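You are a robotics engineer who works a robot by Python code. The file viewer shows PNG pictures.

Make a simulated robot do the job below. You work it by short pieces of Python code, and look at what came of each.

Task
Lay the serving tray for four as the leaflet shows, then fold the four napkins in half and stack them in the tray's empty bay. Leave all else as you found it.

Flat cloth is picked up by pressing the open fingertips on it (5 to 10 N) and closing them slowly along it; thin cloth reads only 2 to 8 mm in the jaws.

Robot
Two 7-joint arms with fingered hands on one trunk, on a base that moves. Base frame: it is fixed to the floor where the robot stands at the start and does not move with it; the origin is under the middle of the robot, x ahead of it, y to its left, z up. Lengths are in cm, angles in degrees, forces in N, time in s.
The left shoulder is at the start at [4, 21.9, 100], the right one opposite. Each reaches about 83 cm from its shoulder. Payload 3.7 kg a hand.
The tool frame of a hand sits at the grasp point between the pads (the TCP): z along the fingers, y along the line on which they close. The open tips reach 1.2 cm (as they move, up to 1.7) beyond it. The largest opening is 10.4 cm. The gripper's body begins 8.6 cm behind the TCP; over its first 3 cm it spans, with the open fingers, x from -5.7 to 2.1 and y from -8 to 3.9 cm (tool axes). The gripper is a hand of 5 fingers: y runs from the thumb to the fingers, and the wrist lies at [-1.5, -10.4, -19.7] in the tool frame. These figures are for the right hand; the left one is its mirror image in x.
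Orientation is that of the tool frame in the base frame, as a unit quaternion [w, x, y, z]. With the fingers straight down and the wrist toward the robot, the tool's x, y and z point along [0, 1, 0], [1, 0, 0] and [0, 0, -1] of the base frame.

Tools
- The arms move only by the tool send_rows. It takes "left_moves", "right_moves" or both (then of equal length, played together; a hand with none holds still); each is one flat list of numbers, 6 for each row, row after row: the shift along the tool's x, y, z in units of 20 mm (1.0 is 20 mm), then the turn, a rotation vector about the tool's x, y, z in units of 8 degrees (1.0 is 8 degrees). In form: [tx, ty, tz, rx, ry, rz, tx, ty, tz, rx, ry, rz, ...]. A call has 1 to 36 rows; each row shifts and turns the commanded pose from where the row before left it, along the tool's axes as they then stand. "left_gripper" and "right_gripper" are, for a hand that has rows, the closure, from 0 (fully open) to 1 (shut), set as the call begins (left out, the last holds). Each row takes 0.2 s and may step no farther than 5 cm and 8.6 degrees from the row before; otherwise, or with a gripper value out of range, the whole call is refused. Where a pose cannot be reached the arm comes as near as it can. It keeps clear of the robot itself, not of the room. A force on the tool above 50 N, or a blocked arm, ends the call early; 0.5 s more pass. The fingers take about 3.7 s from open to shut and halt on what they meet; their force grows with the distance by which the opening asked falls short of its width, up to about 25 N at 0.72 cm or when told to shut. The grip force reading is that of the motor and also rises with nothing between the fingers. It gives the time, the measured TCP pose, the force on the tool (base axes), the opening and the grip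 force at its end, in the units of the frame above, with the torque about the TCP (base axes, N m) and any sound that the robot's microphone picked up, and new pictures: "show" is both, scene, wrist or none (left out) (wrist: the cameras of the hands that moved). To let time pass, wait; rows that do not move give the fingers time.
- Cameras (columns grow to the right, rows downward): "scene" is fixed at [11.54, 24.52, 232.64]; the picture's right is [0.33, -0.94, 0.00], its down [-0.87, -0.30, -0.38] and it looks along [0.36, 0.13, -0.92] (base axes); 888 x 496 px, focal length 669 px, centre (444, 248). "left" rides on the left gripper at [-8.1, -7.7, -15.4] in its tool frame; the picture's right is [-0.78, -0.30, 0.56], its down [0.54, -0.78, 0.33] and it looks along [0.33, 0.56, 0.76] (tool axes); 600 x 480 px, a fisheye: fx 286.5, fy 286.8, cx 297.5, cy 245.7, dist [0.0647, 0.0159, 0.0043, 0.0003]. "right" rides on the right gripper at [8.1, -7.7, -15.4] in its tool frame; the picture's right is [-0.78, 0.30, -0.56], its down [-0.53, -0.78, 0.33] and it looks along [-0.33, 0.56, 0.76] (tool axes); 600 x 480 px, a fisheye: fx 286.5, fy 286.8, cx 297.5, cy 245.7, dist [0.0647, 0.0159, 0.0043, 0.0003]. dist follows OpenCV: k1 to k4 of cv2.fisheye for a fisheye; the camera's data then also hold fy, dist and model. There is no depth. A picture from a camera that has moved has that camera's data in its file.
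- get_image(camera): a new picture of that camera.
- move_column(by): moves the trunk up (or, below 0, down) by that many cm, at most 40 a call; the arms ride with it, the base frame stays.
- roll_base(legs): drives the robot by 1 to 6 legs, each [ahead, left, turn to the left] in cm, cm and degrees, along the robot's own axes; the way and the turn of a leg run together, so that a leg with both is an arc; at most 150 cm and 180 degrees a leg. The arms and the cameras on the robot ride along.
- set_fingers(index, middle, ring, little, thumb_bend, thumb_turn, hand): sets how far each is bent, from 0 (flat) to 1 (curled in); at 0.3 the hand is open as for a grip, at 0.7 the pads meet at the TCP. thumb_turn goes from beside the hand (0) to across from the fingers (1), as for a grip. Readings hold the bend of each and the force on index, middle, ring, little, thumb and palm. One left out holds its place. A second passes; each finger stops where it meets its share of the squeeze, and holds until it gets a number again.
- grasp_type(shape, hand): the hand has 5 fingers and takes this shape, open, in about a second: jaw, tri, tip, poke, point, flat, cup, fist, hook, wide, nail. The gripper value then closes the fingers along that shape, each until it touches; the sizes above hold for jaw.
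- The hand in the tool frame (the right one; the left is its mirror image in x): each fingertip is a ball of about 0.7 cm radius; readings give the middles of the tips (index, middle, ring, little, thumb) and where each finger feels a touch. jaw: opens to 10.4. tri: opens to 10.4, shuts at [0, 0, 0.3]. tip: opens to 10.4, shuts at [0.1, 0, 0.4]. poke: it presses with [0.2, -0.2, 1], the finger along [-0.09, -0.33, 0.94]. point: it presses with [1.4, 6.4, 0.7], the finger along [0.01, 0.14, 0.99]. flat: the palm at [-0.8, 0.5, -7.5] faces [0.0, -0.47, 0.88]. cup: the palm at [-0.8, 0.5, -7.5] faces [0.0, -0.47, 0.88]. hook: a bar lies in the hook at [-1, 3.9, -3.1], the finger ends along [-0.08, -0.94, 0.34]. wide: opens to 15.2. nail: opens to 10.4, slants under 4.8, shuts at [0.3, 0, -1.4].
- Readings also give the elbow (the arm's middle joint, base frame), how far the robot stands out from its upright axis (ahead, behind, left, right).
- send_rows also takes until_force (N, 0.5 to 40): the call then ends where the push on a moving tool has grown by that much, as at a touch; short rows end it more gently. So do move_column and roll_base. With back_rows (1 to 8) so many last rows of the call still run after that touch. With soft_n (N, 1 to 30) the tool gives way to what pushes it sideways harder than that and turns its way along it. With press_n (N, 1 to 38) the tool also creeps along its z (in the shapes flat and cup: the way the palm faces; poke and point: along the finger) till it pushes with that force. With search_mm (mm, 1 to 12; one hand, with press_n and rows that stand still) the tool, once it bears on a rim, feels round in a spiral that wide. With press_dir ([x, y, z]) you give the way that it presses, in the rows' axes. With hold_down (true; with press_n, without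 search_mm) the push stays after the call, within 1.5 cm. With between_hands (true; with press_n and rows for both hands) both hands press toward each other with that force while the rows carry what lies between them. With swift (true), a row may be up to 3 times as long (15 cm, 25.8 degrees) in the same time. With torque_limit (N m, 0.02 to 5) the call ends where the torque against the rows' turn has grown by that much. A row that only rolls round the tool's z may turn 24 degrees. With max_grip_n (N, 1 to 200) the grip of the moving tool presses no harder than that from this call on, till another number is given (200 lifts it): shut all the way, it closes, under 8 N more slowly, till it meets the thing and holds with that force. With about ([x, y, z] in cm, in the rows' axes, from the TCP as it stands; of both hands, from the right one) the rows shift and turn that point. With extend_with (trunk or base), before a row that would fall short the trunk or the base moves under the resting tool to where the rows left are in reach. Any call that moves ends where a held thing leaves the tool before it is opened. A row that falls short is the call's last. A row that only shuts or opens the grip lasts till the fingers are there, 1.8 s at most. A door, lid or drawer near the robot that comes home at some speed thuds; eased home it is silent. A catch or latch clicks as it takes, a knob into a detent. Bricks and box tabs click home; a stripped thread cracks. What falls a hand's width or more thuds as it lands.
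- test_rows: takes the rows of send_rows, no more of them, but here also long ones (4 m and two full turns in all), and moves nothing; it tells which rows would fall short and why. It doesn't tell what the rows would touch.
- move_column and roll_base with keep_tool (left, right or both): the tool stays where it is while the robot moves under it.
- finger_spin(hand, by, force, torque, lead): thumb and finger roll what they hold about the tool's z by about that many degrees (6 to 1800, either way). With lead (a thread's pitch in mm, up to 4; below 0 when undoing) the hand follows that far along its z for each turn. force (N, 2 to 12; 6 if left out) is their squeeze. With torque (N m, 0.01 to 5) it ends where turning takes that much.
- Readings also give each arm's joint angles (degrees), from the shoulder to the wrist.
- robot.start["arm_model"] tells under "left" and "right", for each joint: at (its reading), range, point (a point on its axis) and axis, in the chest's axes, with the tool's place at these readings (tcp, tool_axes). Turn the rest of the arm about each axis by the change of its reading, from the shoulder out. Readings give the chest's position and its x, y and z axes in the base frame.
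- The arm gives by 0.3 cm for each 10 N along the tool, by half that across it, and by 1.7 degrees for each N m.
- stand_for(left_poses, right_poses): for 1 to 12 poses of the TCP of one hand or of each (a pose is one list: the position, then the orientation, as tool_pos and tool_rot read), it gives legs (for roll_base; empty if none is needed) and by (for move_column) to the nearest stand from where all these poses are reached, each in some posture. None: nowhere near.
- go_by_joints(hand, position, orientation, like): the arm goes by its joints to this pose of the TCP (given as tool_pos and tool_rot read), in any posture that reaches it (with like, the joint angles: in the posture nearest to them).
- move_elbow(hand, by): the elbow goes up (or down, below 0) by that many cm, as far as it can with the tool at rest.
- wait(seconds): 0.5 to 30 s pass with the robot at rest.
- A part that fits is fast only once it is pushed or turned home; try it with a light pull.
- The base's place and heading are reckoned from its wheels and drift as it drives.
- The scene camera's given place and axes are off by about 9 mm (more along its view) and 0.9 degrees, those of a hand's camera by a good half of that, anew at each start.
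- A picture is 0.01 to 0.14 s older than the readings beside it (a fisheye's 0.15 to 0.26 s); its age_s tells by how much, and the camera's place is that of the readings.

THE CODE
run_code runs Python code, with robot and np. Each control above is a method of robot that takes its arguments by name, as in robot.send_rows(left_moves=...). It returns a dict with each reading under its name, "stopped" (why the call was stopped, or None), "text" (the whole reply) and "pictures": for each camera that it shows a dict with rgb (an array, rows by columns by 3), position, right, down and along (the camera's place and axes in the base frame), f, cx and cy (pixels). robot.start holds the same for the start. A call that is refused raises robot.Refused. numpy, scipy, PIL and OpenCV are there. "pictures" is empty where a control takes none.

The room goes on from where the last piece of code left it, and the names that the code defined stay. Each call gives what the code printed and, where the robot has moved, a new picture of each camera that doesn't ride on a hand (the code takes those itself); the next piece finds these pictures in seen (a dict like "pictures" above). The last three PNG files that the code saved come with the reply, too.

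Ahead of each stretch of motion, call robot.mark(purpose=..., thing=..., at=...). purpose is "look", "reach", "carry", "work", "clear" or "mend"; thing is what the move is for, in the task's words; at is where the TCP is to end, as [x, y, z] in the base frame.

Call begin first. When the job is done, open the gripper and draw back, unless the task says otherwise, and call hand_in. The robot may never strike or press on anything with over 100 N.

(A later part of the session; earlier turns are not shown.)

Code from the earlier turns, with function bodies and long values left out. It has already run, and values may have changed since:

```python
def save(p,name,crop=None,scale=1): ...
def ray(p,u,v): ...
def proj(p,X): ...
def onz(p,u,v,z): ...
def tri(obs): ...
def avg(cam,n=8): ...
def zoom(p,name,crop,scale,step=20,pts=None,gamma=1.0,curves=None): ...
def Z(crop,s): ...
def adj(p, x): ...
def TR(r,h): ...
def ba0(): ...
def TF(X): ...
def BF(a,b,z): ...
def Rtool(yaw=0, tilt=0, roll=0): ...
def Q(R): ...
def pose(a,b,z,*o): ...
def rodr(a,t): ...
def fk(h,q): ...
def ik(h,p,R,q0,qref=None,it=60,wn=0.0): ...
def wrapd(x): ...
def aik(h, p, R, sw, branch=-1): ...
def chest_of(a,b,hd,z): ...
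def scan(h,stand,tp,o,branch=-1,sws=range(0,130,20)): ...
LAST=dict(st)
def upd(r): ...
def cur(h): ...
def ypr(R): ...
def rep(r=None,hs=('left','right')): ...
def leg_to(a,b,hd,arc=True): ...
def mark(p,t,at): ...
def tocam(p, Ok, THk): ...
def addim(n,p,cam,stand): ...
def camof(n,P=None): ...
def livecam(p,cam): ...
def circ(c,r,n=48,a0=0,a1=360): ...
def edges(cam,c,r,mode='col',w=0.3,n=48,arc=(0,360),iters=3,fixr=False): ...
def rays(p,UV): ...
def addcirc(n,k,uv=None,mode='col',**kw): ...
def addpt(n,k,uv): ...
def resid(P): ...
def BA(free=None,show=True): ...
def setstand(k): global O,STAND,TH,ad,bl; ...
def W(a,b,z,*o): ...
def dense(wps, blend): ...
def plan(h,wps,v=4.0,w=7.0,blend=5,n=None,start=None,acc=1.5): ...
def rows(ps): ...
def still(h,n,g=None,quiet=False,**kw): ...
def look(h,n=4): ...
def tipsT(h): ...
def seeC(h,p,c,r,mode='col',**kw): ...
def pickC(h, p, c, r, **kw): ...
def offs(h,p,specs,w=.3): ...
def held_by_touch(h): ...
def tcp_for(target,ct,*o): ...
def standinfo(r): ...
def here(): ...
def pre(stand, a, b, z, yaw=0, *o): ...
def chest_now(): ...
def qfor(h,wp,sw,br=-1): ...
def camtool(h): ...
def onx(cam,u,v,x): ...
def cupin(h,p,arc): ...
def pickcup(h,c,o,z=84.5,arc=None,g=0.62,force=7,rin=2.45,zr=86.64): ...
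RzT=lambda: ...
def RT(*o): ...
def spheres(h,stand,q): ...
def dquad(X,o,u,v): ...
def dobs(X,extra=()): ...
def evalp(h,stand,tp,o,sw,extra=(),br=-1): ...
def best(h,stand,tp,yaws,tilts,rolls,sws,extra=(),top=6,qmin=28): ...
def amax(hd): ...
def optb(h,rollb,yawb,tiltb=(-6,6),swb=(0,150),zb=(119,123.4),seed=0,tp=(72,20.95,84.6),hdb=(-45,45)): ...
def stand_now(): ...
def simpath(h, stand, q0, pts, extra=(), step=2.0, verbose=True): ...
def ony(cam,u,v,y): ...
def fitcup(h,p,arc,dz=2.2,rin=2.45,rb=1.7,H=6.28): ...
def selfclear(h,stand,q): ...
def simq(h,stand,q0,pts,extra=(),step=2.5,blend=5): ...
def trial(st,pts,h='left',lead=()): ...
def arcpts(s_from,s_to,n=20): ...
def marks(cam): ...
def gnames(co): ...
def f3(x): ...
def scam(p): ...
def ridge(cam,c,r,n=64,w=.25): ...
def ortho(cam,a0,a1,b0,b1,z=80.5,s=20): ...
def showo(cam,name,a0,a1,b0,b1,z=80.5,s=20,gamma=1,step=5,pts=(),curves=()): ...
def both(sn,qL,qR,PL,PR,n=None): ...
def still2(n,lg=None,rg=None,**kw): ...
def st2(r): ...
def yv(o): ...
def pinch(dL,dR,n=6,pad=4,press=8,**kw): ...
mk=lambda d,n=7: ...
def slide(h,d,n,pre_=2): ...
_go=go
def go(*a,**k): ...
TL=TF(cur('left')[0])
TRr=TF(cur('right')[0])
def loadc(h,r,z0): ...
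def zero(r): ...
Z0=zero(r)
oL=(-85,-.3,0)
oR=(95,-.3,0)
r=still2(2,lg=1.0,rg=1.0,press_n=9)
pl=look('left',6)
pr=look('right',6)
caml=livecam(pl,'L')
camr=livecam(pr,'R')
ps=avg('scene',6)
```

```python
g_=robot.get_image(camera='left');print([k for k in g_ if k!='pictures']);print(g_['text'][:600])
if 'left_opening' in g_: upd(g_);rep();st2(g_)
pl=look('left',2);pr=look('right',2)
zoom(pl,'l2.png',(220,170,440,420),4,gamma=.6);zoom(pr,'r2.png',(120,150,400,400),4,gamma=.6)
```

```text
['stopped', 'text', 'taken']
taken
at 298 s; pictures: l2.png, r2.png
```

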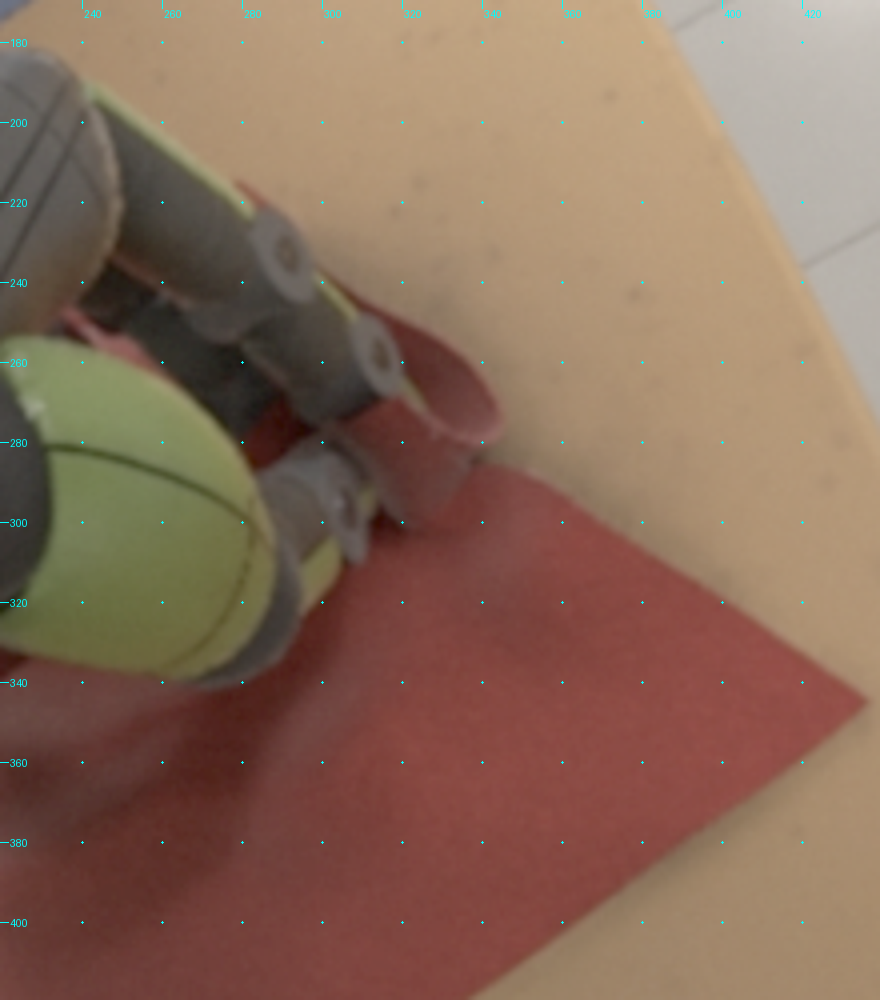

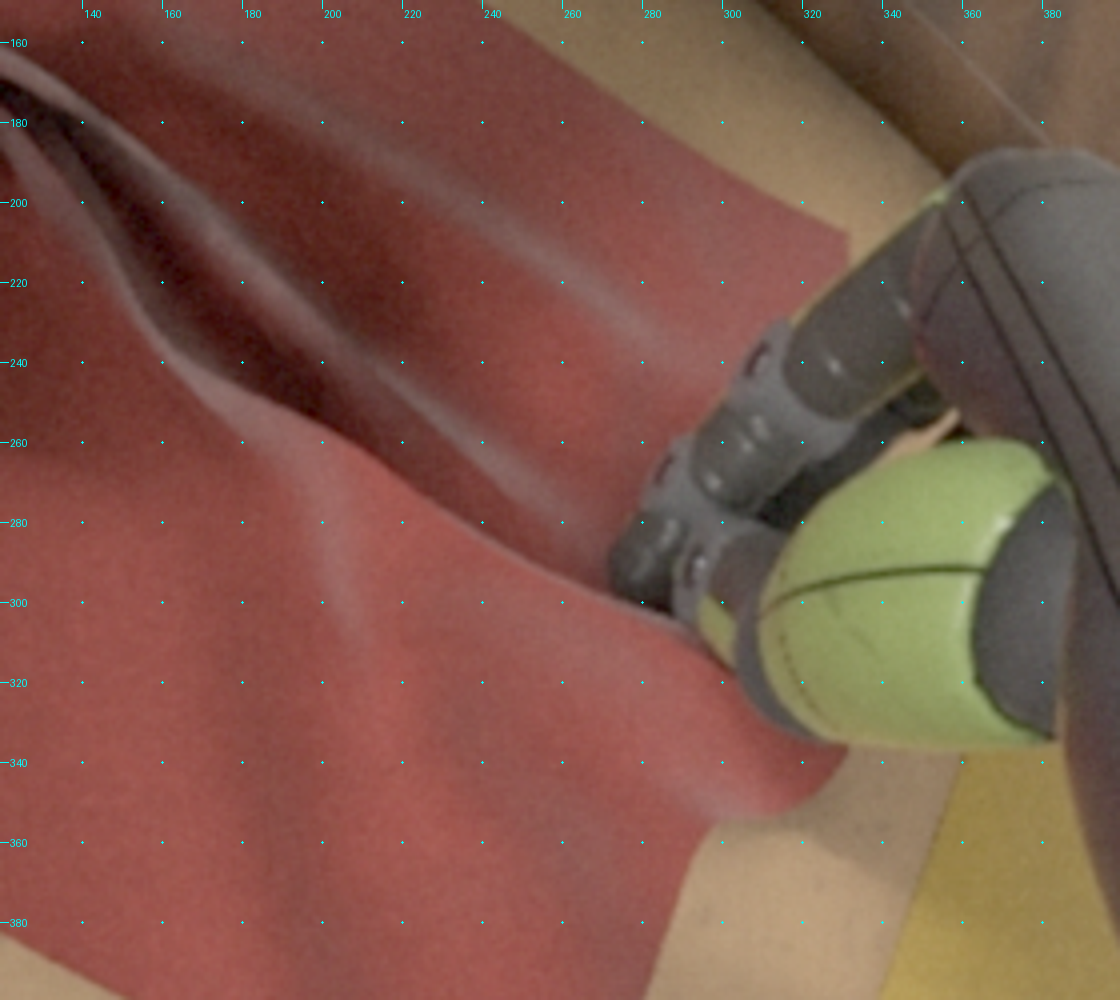

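```python
TL=TF(cur('left')[0]);TRr=TF(cur('right')[0])
mark('carry','red napkin',(TL[0],TL[1],84.2))
r=_go(left=[W(TL[0],TL[1],84.4,*oL)],right=[W(TRr[0],TRr[1],84.4,*oR)],v=1,acc=.5,max_grip_n=10);st2(r)
pl=look('left',2);pr=look('right',2)
save(pl,'l.png',scale=2);save(pr,'r.png',scale=2)
ps=avg('scene',4);showo(scam(ps),'s0.png',-2,34,-42,-2,z=80.45,s=24,gamma=.7)
```

```text
t 298.9 stopped stopped in row 2 (right hand): the held thing left the tool; the commanded pose is now the measured one base [17.54, 28.25, 7.5] chest [-20.58   1.17 120.29] []
  left [  8.5  -21.    81.28] [-85.07   0.01   0.11] F [-0.1, 0.5, 0.8] open 0.32 gf 11.8 ff [0.0, 0.1, 0.0, 0.1, 0.0, 0.0] q [54.4, -4.2, -91.2, 88.7, 48.4, -53.9, 9.8] elb [  8.73  19.09 101.98]
  right [ 24.7  -20.26  81.11] [94.7   0.09 -0.24] F [0.5, 0.5, 1.7] open 0.03 gf 11.8 ff [0.1, 0.1, 0.0, 0.0, 0.0, 0.0] q [39.9, 43.9, -46.9, 82.2, 91.6, -76.3, -74.4] elb [ -0.4  -41.43 102.9 ]
left None [-0.03, 0.02, -0.03] [[-0.7, 0.76, 0.48], [1.16, 1.25, 0.51], [2.77, 0.37, 0.09], [4.11, 3.2, -1.14], [0.42, 0.26, -0.17]] None
right None [0.0, -0.01, 0.02] [[0.57, 0.31, 0.27], [-1.12, 1.26, 0.29], [-2.8, 0.43, 0.03], [-4.27, 0.78, -1.15], [-0.23, 0.86, -0.2]] None
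at 299 s; pictures: scene, l.png, r.png, s0.png
```

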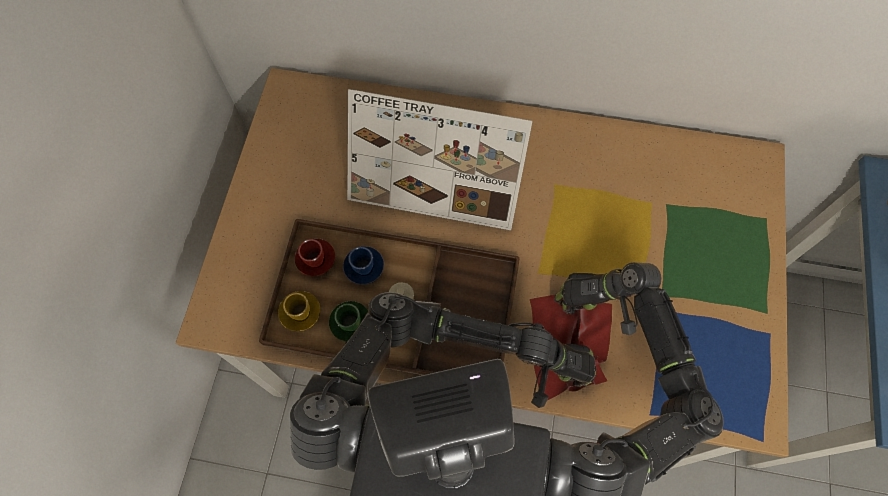

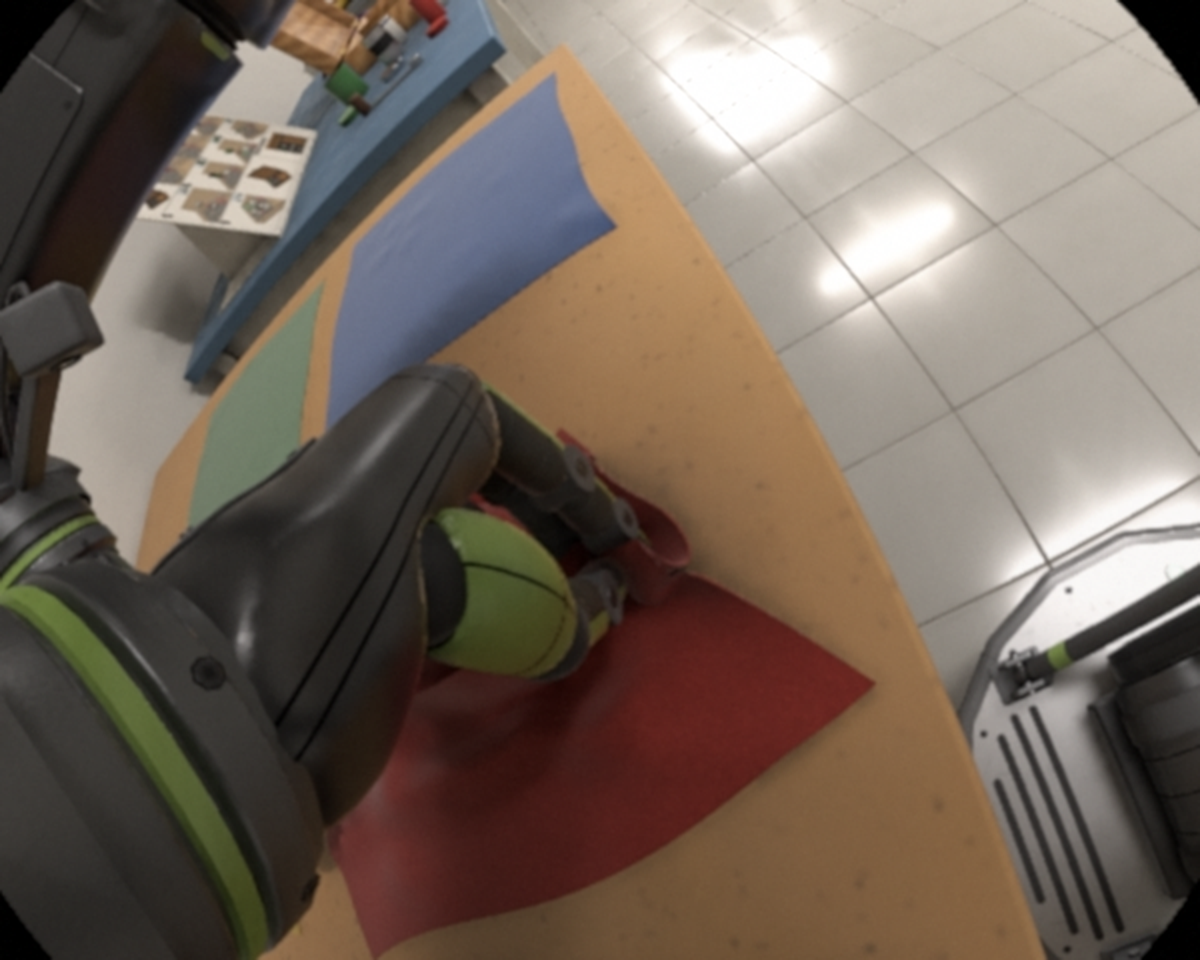

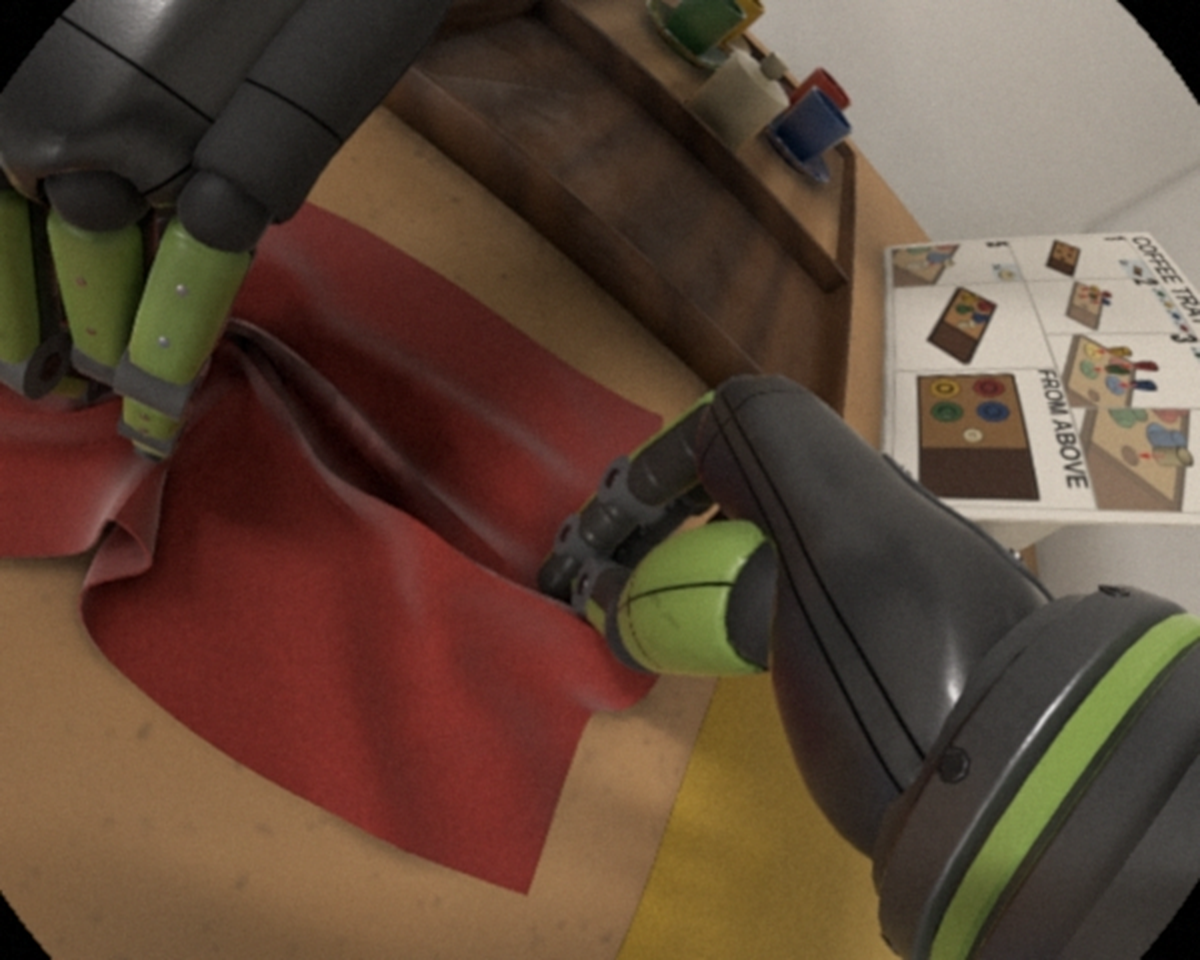

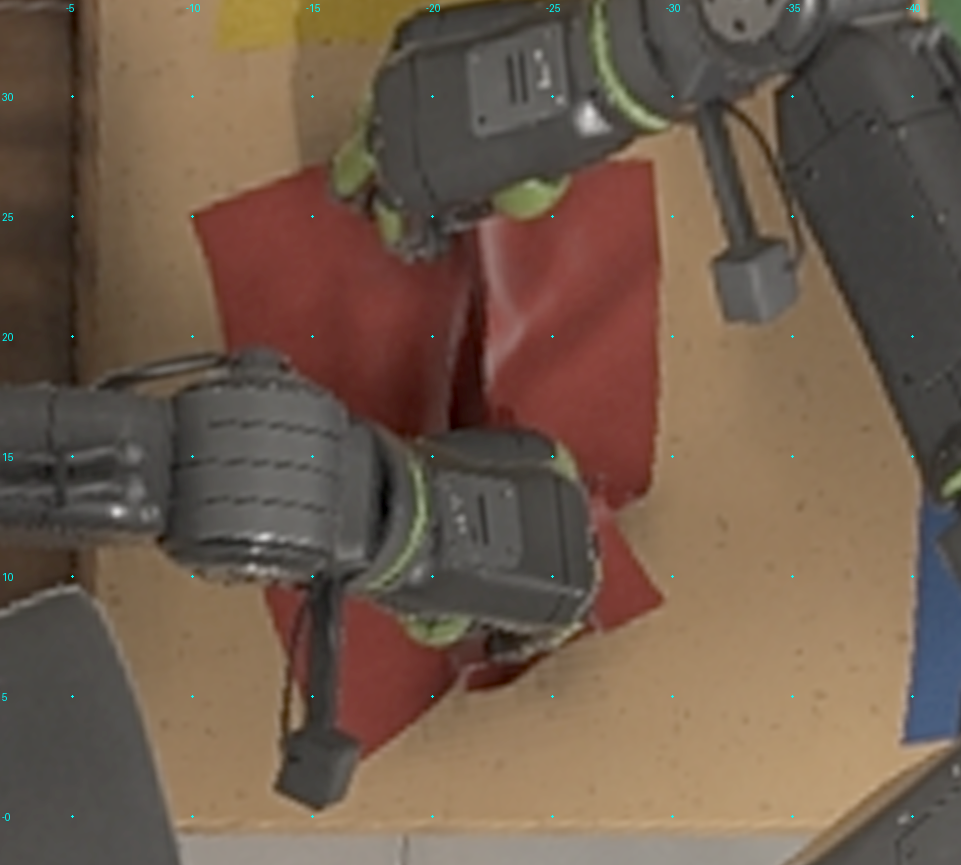

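```python
r=_go(left=[W(TL[0],TL[1],84.6,*oL)],right=[W(TRr[0],TRr[1],84.6,*oR)],v=1,acc=.5);st2(r)
pl=look('left',2);pr=look('right',2)
save(pl,'l.png',scale=2);save(pr,'r.png',scale=2)
ps=avg('scene',4);showo(scam(ps),'s0.png',-2,34,-42,-2,z=80.45,s=24,gamma=.7)
```

```text
t 300.6 stopped None base [17.53, 28.25, 7.5] chest [-20.56   1.16 120.3 ] []
  left [  8.53 -20.98  84.57] [-84.96   0.01   0.11] F [0.0, 0.3, -0.3] open 0.28 gf 9.7 ff [0.1, 0.0, 0.0, 0.0, 0.1, 0.1] q [57.0, -4.2, -88.9, 92.3, 50.0, -58.0, 11.5] elb [  9.54  19.09 103.2 ]
  right [ 24.74 -20.06  84.57] [94.81 -0.47 -0.07] F [0.0, 0.2, -0.2] open 0.28 gf 6.4 ff [0.0, 0.0, 0.0, 0.0, 0.1, 0.1] q [42.4, 45.2, -46.1, 86.2, 92.0, -79.2, -69.7] elb [  0.03 -41.99 104.  ]
left None [-0.07, 0.02, -0.02] [[-0.68, 0.68, 0.44], [1.11, 1.29, 0.47], [2.77, 0.37, 0.09], [4.11, 3.2, -1.14], [0.5, 0.13, -0.1]] None
right None [-0.01, 0.0, 0.01] [[0.81, 0.71, 0.54], [-1.21, 1.3, 0.38], [-2.8, 0.43, 0.03], [-4.27, 0.78, -1.15], [-0.38, -0.08, -0.11]] None
at 301 s; pictures: scene, l.png, r.png, s0.png
```

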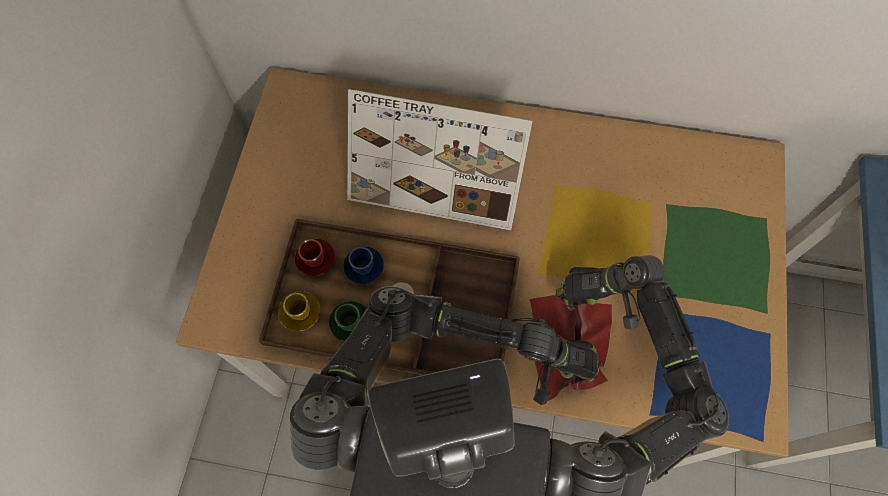

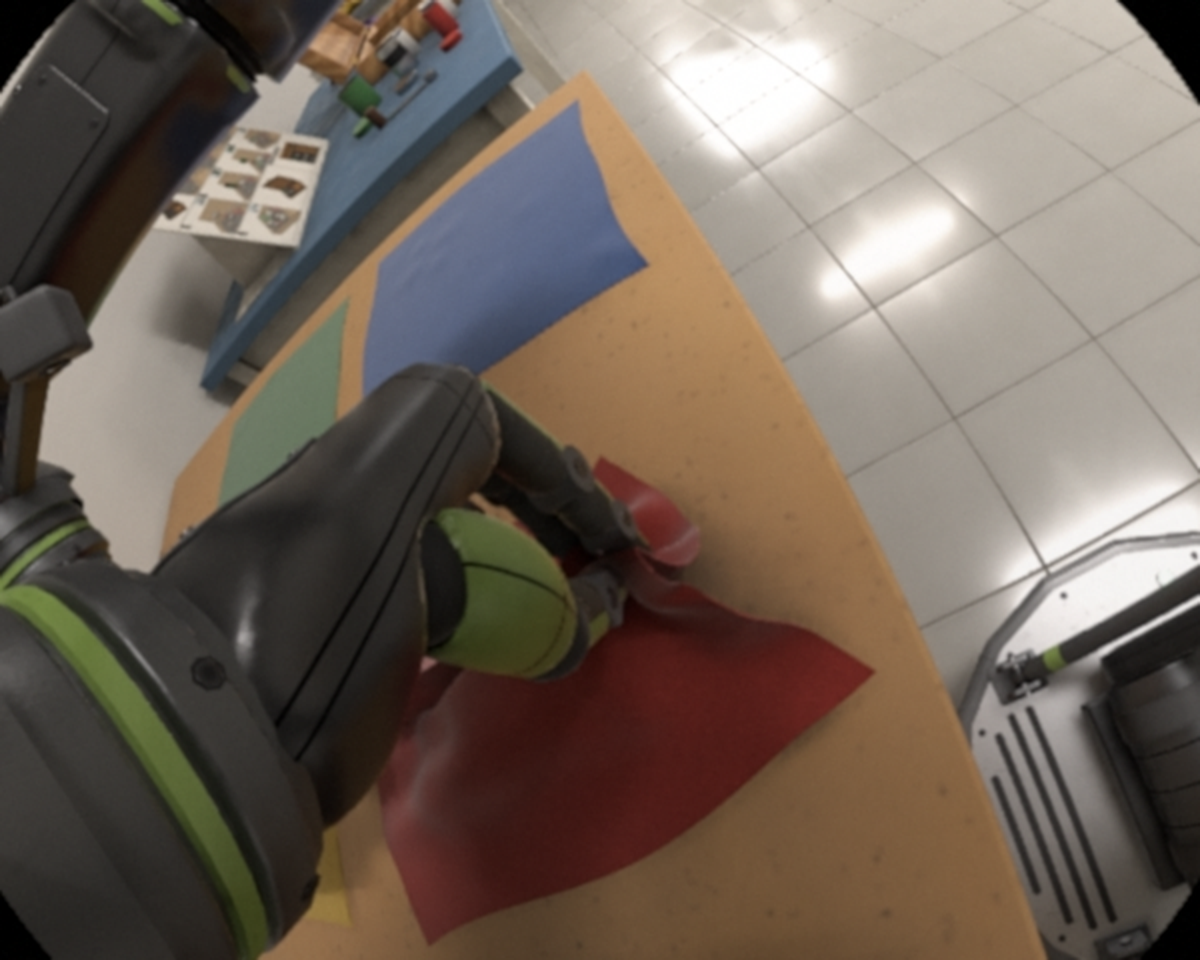

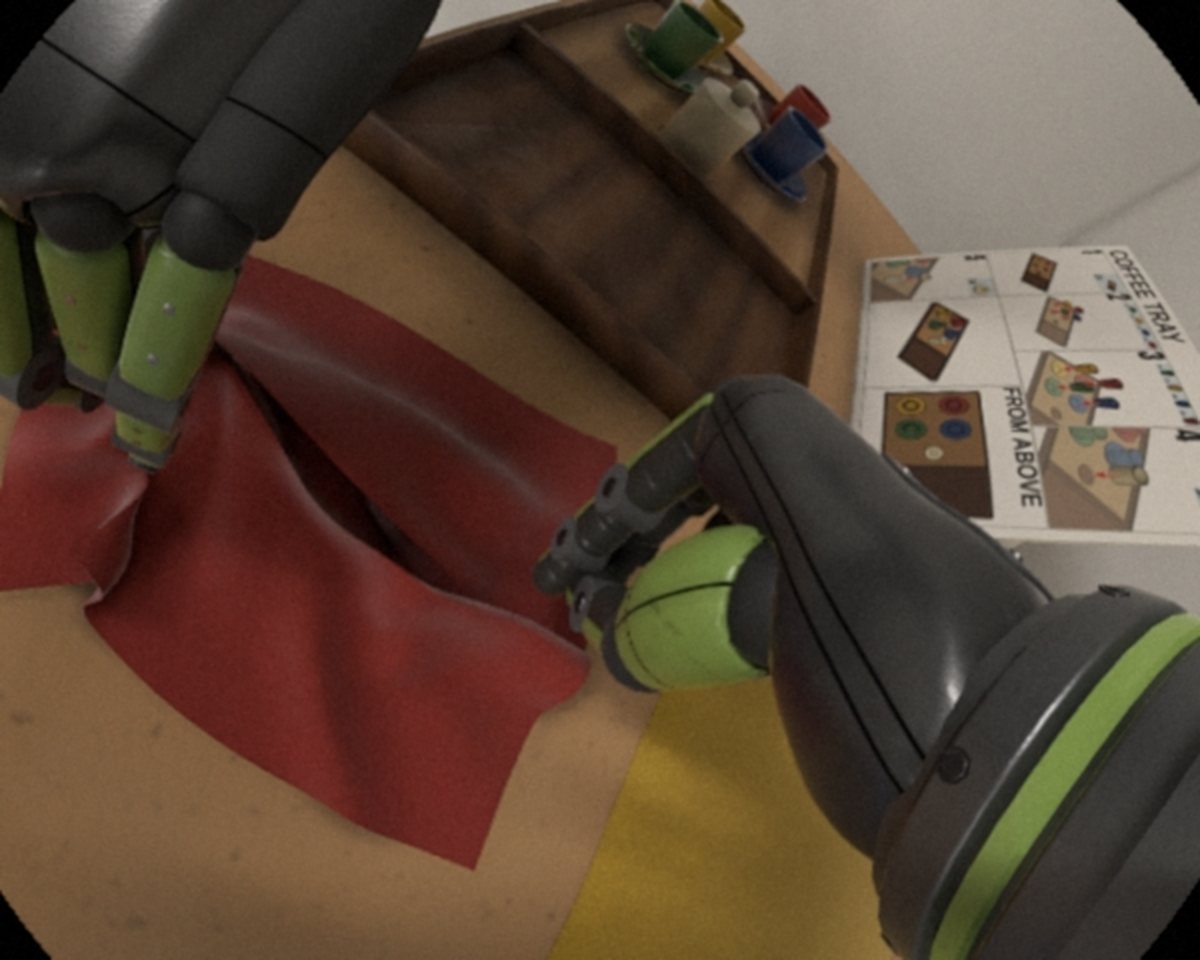

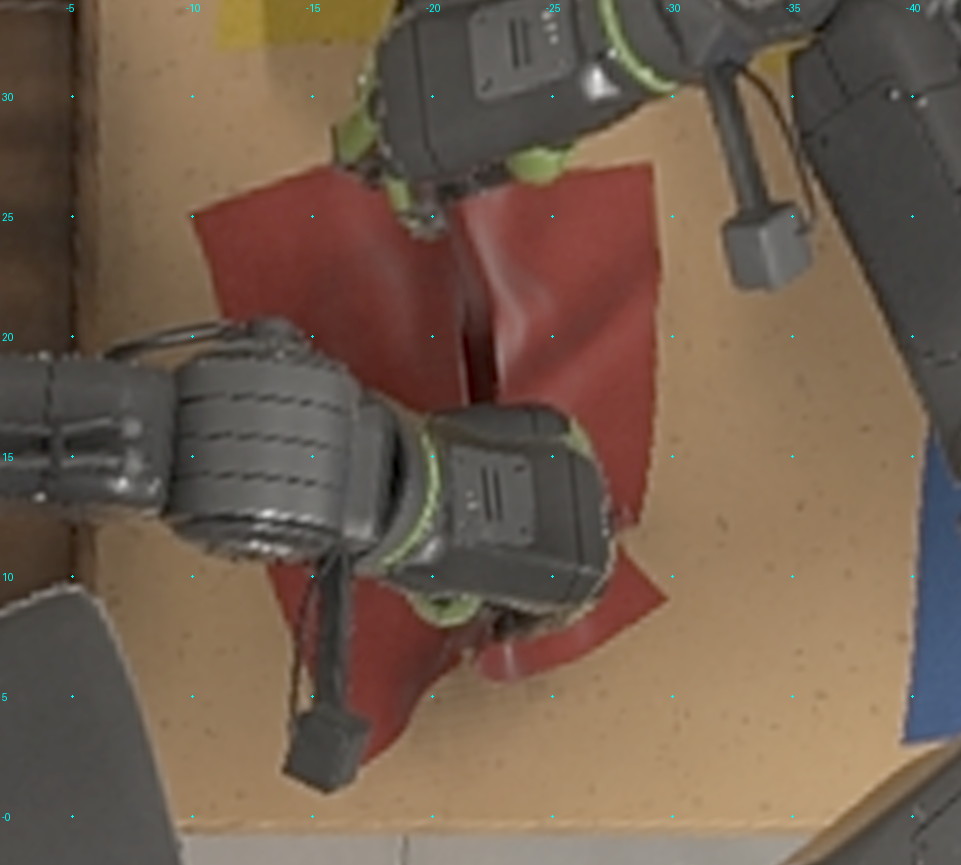

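```python
TL=TF(cur('left')[0]);TRr=TF(cur('right')[0])
mark('mend','red napkin',(TL[0],TL[1],86))
r=_go(left=[W(TL[0]-.5,TL[1],82.3,*oL)],v=1.5,quiet=True)
r=still2(1,lg=.3,rg=.3)
r=_go(left=[W(TL[0]-.5,TL[1],87,*oL)],right=[W(TRr[0],TRr[1],87,*oR)],v=2,quiet=True)
r=upd(robot.roll_base(legs=[leg_to(-21.5,-10,0)],keep_tool='both'));rep(r)
pl=look('left',4);pr=look('right',4);caml=livecam(pl,'L');camr=livecam(pr,'R')
showo(caml,'l.png',-2,30,-38,-6,z=80.1,s=24,gamma=.7);showo(camr,'r.png',2,34,-38,-6,z=80.25,s=24,gamma=.7)
ps=avg('scene',6);showo(scam(ps),'s0.png',-2,34,-42,-2,z=80.45,s=24,gamma=.7)
```

```text
t 302.9 stopped None base [17.53, 28.25, 7.5] chest [-20.57   1.16 120.3 ] []
  left [  8.01 -20.99  82.31] [-84.96  -0.58  -0.05] F [0.0, 0.2, 0.3] open 7.21 gf 0.0 ff [0.0, 0.0, 0.1, 0.0, 0.0, 0.1] q [54.9, -4.5, -90.6, 90.4, 48.3, -56.3, 11.0] elb [  8.91  18.87 102.21]
  right [ 24.71 -20.08  84.55] [94.81 -0.48 -0.18] F [0.0, 0.3, -0.3] open 7.17 gf 0.0 ff [0.0, 0.0, 0.0, 0.0, 0.1, 0.1] q [42.4, 45.3, -46.1, 86.2, 92.0, -79.2, -69.8] elb [  0.03 -41.99 104.  ]
t 307.2 stopped None base [18.62, 16.18, 7.2] chest [-21.05 -10.55 120.38] []
  left [  7.93 -21.16  87.  ] [-85.3   -0.46   0.05] F [-0.1, 0.1, -0.2] open 7.21 gf 0.0 ff [0.0, 0.0, 0.0, 0.0, 0.0, 0.0] q [58.8, 16.5, -86.5, 114.4, 53.3, -60.9, 11.4] elb [  9.27  18.53 104.49]
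  right [ 24.7  -20.35  87.04] [95.04 -0.47 -0.06] F [0.0, 0.2, -0.2] open 7.21 gf 0.0 ff [0.0, 0.0, 0.0, 0.0, 0.1, 0.0] q [47.8, 32.5, -50.8, 89.1, 84.2, -78.5, -54.5] elb [  3.88 -48.13 102.9 ]
at 307 s; pictures: scene, l.png, r.png, s0.png
```

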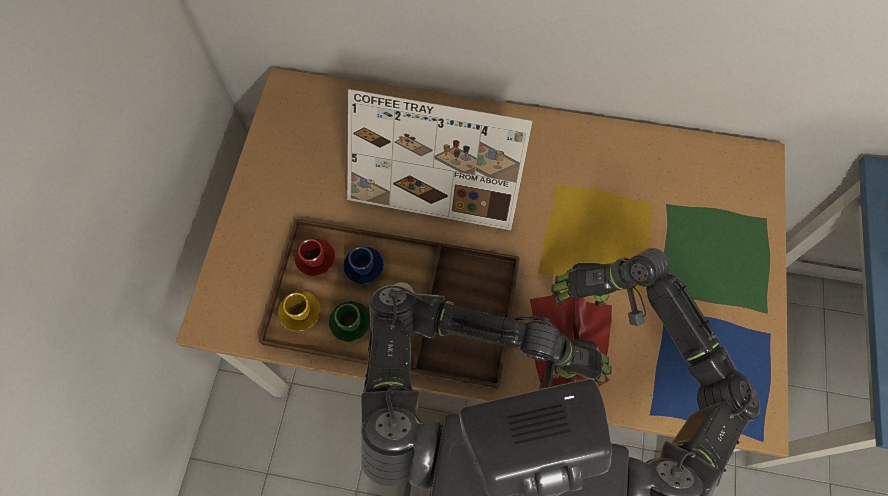

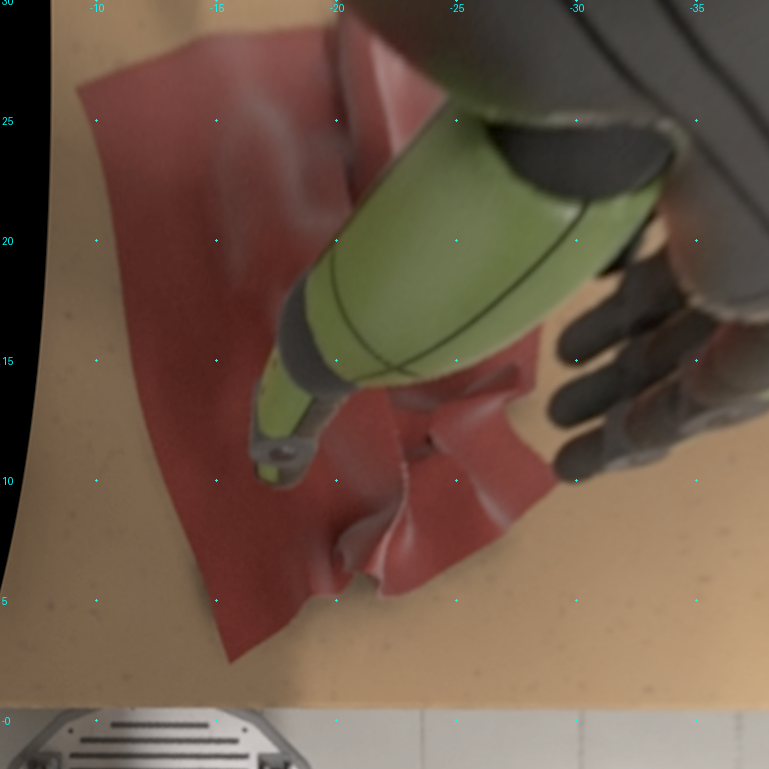

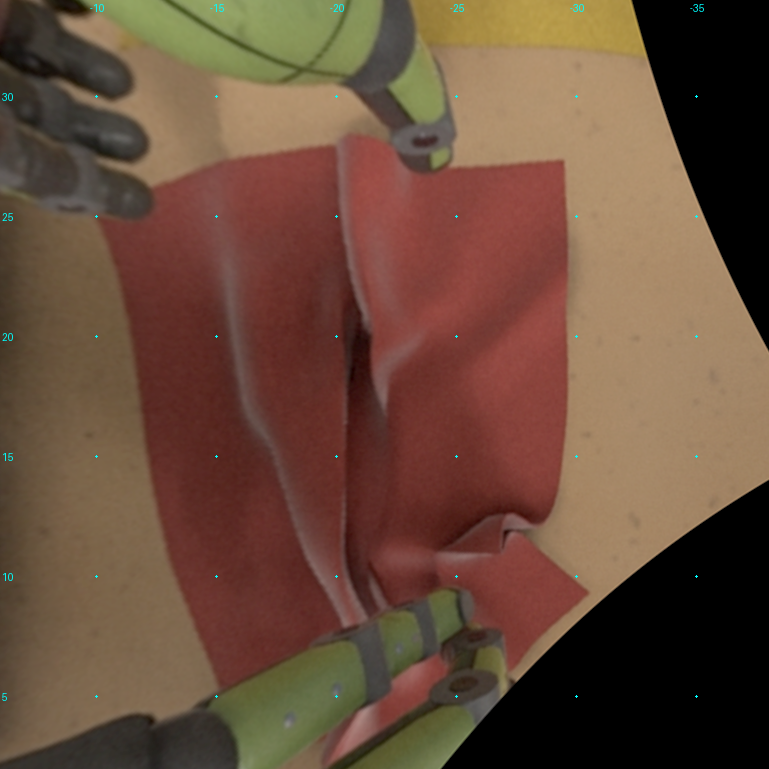

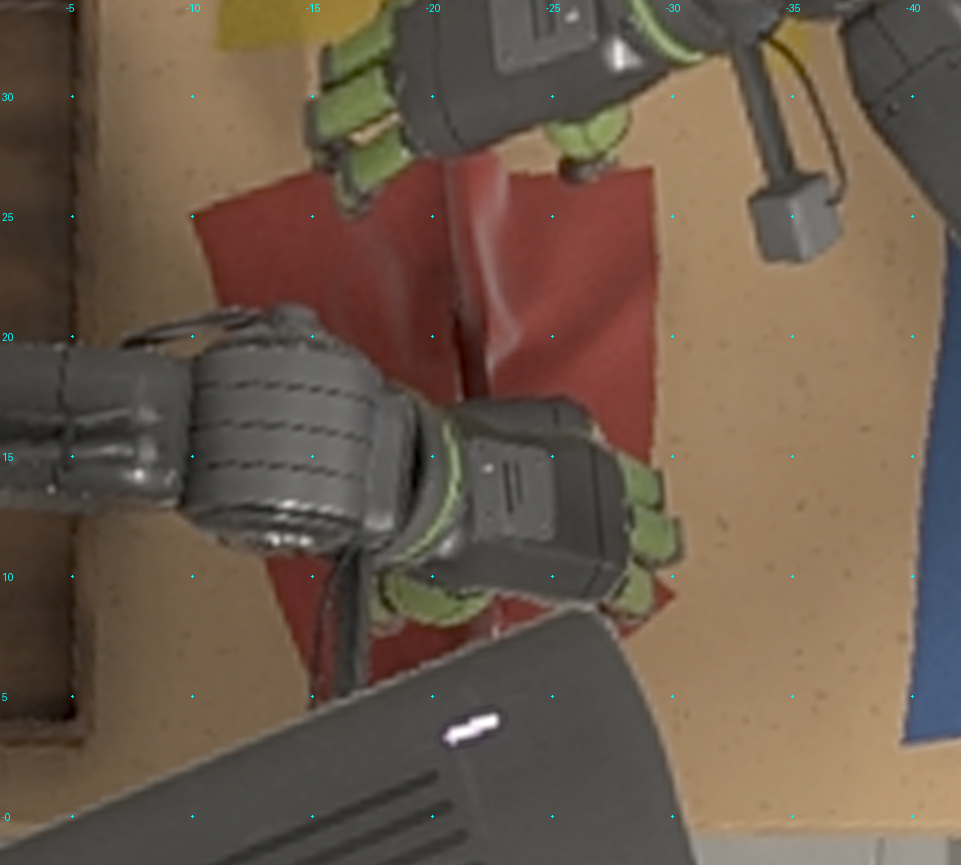

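```python
TH_=np.array([0,-4.4,.3]);FI={'left':np.array([.28,4.3,.4]),'right':np.array([-.26,4.3,.4])}
def tipw(h,which,ab,yaw,dz=0,tl=8):
    o=(yaw,tl if which=='t' else -tl,0);p=tcp_for([ab[0],ab[1],(80.98 if which=='t' else 80.9)+dz],TH_ if which=='t' else FI[h],*o);return (*p,*o)
def pull(L,R_,n=12,force=4):
    # L,R_: (which, start, yaw0, end, yaw1)
    S={};E={}
    for h,s in(('left',L),('right',R_)):
        S[h]=[tipw(h,s[0],s[1],s[2],2.5),tipw(h,s[0],s[1],s[2],.05)];E[h]=tipw(h,s[0],s[3],s[4],.05)
    both(stand_now(),LAST['left_joint angles'],LAST['right_joint angles'],S['left']+[E['left']],S['right']+[E['right']])
    go(left=[W(*p) for p in S['left']+[E['left']]],right=[W(*p) for p in S['right']+[E['right']]],v=2,w=6,acc=.8,blend=1,dry=True)
    return S,E
mark('mend','red napkin',(6.6,-28.3,81.8))
S,E=pull(('f',(11,-26.3),-62,(6.5,-32.6),-90),('f',(23.5,-12.8),100,(25.4,-12.8),92))
r=go(left=[W(*p) for p in S['left']],right=[W(*p) for p in S['right']],v=2,w=6,acc=.8,blend=1.2)
r=_go(left=[W(*E['left'])],right=[W(*E['right'])],v=.9,w=4,acc=.4,press_n=4);st2(r)
pl=look('left',2);pr=look('right',2);caml=livecam(pl,'L');camr=livecam(pr,'R')
showo(caml,'l.png',-2,30,-40,-6,z=80.1,s=24,gamma=.7);showo(camr,'r.png',2,34,-38,-6,z=80.25,s=24,gamma=.7)
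ps=avg('scene',4);showo(scam(ps),'s0.png',-2,34,-42,-2,z=80.45,s=24,gamma=.7)
```

```text
L q[57, -1, -92, 95, 53, -63, 8] marg 22 err 0.0 self 4.1 dq 6 
   R q[48, 25, -58, 84, 73, -75, -48] marg 36 err 0.0 self 18.8 dq 4 arms 2.5
12 every row is in reach
t 309.4 stopped None base [18.62, 16.19, 7.2] chest [-21.05 -10.54 120.38] []
  left [  8.75 -22.71  81.95] [-61.75  -8.23   0.24] F [0.0, 0.7, 0.9] open 7.21 gf 0.0 ff [0.1, 0.0, 0.1, 0.1, 0.0, 0.0] q [51.9, 8.2, -88.3, 106.8, 35.8, -72.8, 35.8] elb [  7.67  13.9  100.9 ]
  right [ 23.97 -17.02  81.92] [99.81 -7.65 -0.  ] F [0.1, 0.1, -0.2] open 7.21 gf 0.2 ff [0.1, 0.0, 0.0, 0.1, 0.0, 0.0] q [48.2, 25.2, -58.2, 84.3, 75.4, -77.8, -54.9] elb [  5.18 -44.37 101.59]
t 311.7 stopped None base [18.62, 16.19, 7.2] chest [-21.12 -10.46 120.38] []
  left [  6.36 -28.22  81.75] [-89.89  -7.47   0.03] F [2.3, 4.7, 4.6] open 7.24 gf 0.0 ff [0.0, 0.1, 0.0, 0.1, 0.0, 0.0] q [56.2, -0.8, -91.5, 95.2, 52.8, -62.7, 6.8] elb [  9.02   8.97 102.79]
  right [ 25.12 -16.87  81.82] [92.56 -7.67  0.44] F [-3.6, -0.7, 4.0] open 7.17 gf 0.1 ff [0.0, 0.0, 0.1, 0.0, 0.1, 0.0] q [47.9, 24.7, -57.3, 83.2, 73.1, -75.7, -49.0] elb [  5.2  -44.18 101.51]
left None [-0.2, -0.09, 0.17] [[-0.58, 4.47, 0.37], [1.0, 4.4, 0.48], [2.76, 4.2, -0.01], [4.21, 4.44, -1.33], [-0.05, -4.37, 0.34]] None
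right None [0.15, 0.03, 0.18] [[0.67, 4.3, 0.42], [-1.08, 4.34, 0.35], [-2.85, 4.42, 0.1], [-4.15, 4.17, -1.21], [0.01, -4.38, 0.29]] None
at 312 s; pictures: scene, l.png, r.png, s0.png
```

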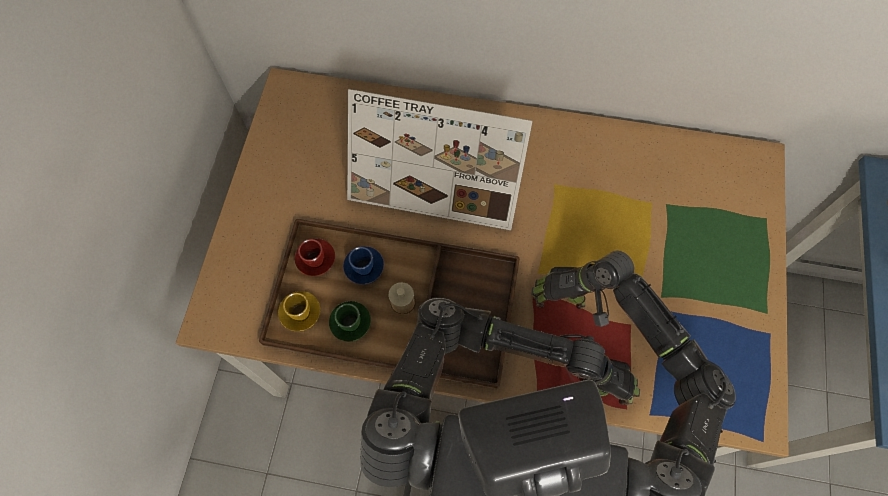

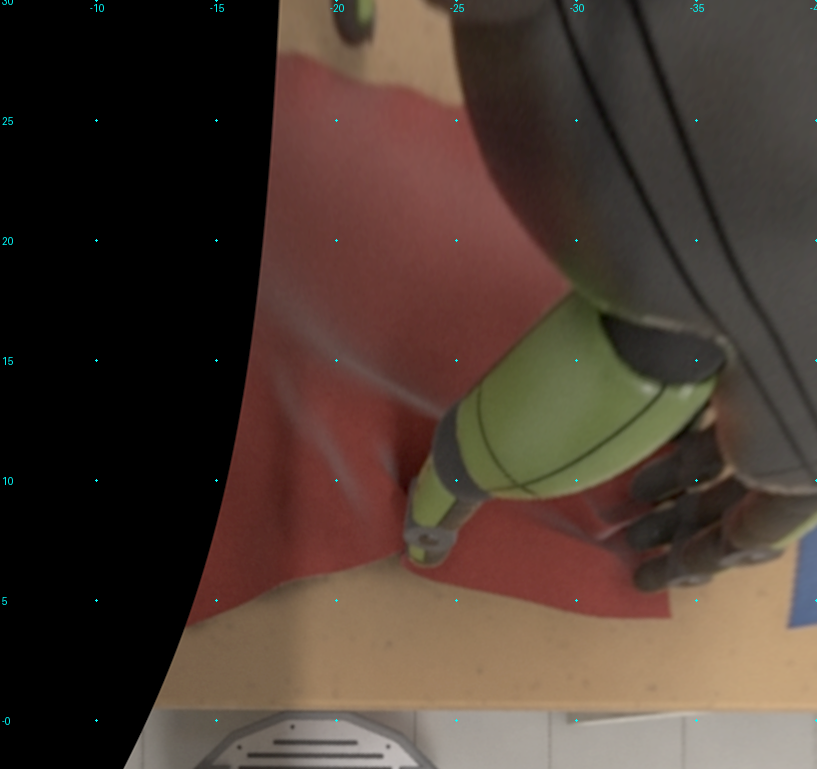

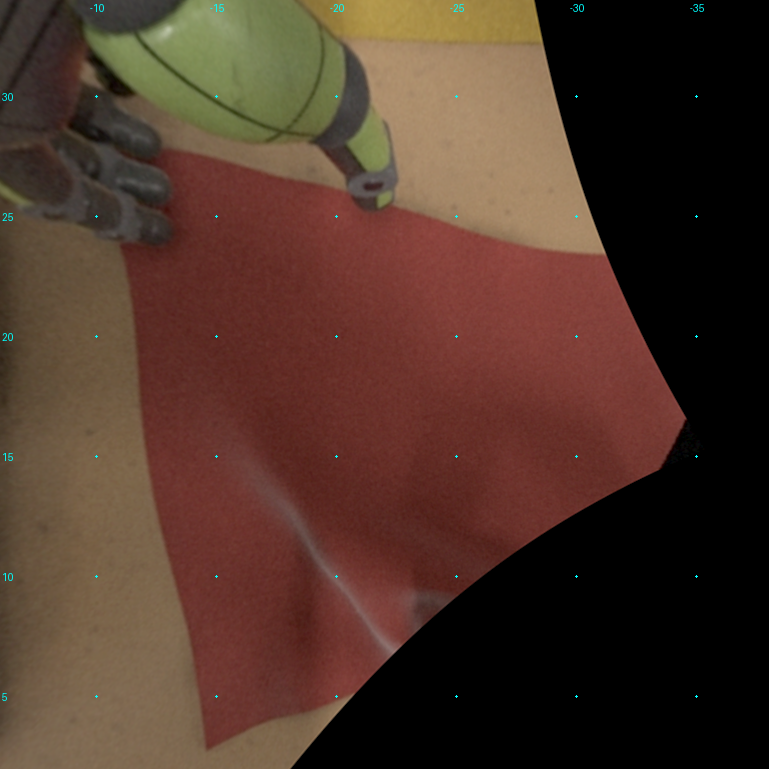

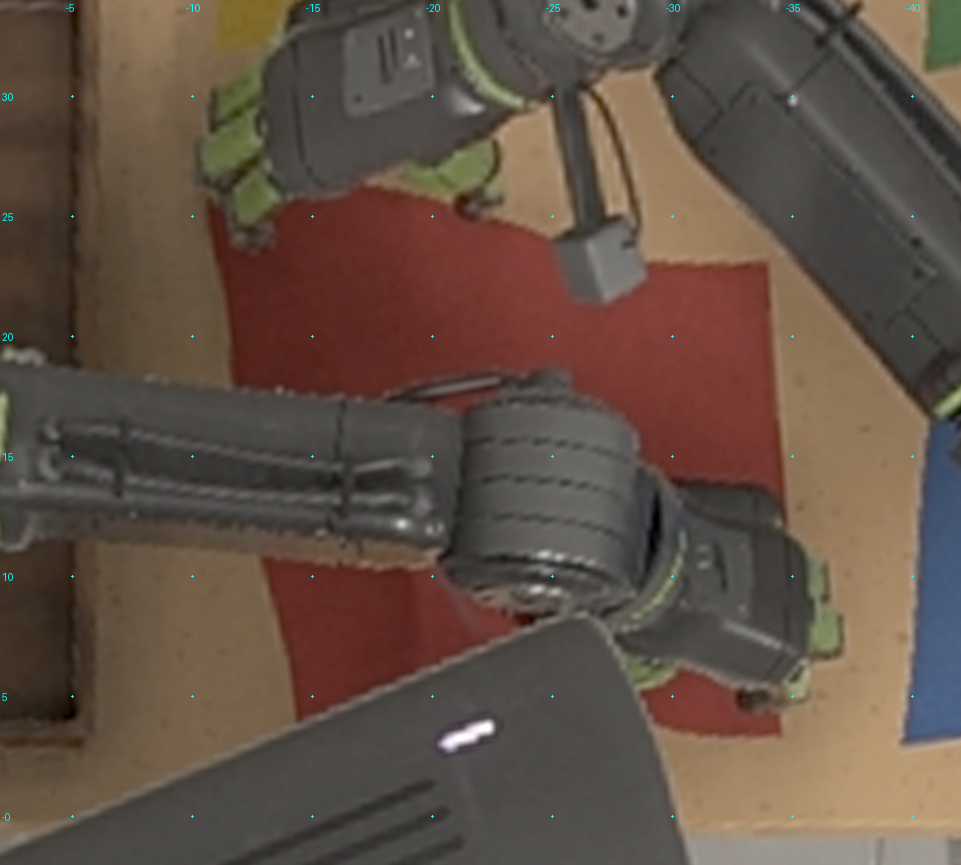

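```python
def up(h,dz=2.5):
    p,R=cur(h);return (p+[0,0,dz],R)
mark('mend','red napkin',(6,-16,81.8))
S,E=pull(('t',(6.4,-15.3),-84,(5.8,-11.5),-88),('t',(21,-32.2),90,(26.2,-33.7),90))
r=go(left=[up('left',3)]+[W(*p) for p in S['left']],right=[up('right',3)]+[W(*p) for p in S['right']],v=2.5,w=6,acc=.8,blend=1.5)
r=_go(left=[W(*E['left'])],right=[W(*E['right'])],v=.9,w=4,acc=.4,press_n=4);st2(r)
pl=look('left',2);pr=look('right',2);caml=livecam(pl,'L');camr=livecam(pr,'R')
showo(caml,'l.png',-2,30,-40,-6,z=80.1,s=24,gamma=.7);showo(camr,'r.png',2,34,-40,-6,z=80.25,s=24,gamma=.7)
ps=avg('scene',4);showo(scam(ps),'s0.png',-2,34,-42,-2,z=80.45,s=24,gamma=.7)
```

```text
L q[51, 32, -91, 119, 50, -42, 1] marg 25 err 0.0 self 3.5 dq 7 
   R q[39, 40, -43, 77, 96, -74, -75] marg 40 err 0.0 self 19.8 dq 7 arms 3.7
12 every row is in reach
t 314.4 stopped None base [18.62, 16.19, 7.2] chest [-21.14 -10.53 120.39] []
  left [  6.74 -19.68  81.85] [-84.46   7.35  -0.25] F [0.0, 0.0, 1.9] open 7.35 gf 0.1 ff [0.0, 0.0, 0.0, 0.0, 0.0, 0.0] q [48.1, 24.4, -87.9, 114.6, 44.7, -47.3, 6.2] elb [  4.95  22.7  100.61]
  right [ 21.07 -28.01  81.83] [89.9   7.45 -0.36] F [0.1, 0.4, 0.0] open 7.24 gf 0.1 ff [0.0, 0.1, 0.1, 0.0, 0.0, 0.0] q [31.6, 45.2, -42.3, 92.0, 93.2, -69.3, -67.8] elb [ -3.94 -53.98 101.41]
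t 316.5 stopped None base [18.62, 16.19, 7.2] chest [-21.18 -10.53 120.39] []
  left [  5.89 -15.98  81.89] [-87.83   7.85   0.27] F [0.1, -0.4, 7.0] open 7.53 gf 8.7 ff [0.0, 0.0, 0.1, 0.1, 2.0, 0.1] q [49.3, 31.7, -89.6, 118.8, 49.3, -43.4, 0.0] elb [  4.02  26.35 102.19]
  right [ 26.24 -29.37  81.74] [89.65  7.58 -0.  ] F [-0.9, 0.3, 1.3] open 7.28 gf 0.0 ff [0.0, 0.0, 0.0, 0.0, 0.1, 0.0] q [38.9, 39.3, -42.5, 76.9, 94.4, -74.5, -74.6] elb [ -0.27 -51.43 101.6 ]
left [None, None, None, None, [-0.44, -5.02, 1.07]] [0.36, 0.08, -0.05] [[-0.64, 4.21, 0.35], [1.11, 4.37, 0.45], [2.81, 4.19, 0.07], [4.19, 4.19, -1.24], [0.01, -4.53, 0.3]] None
right None [-0.1, 0.0, -0.04] [[0.67, 4.3, 0.42], [-1.1, 4.41, 0.34], [-2.85, 4.42, 0.1], [-4.19, 4.3, -1.24], [-0.38, -4.53, 0.17]] None
at 317 s; pictures: scene, l.png, r.png, s0.png
```

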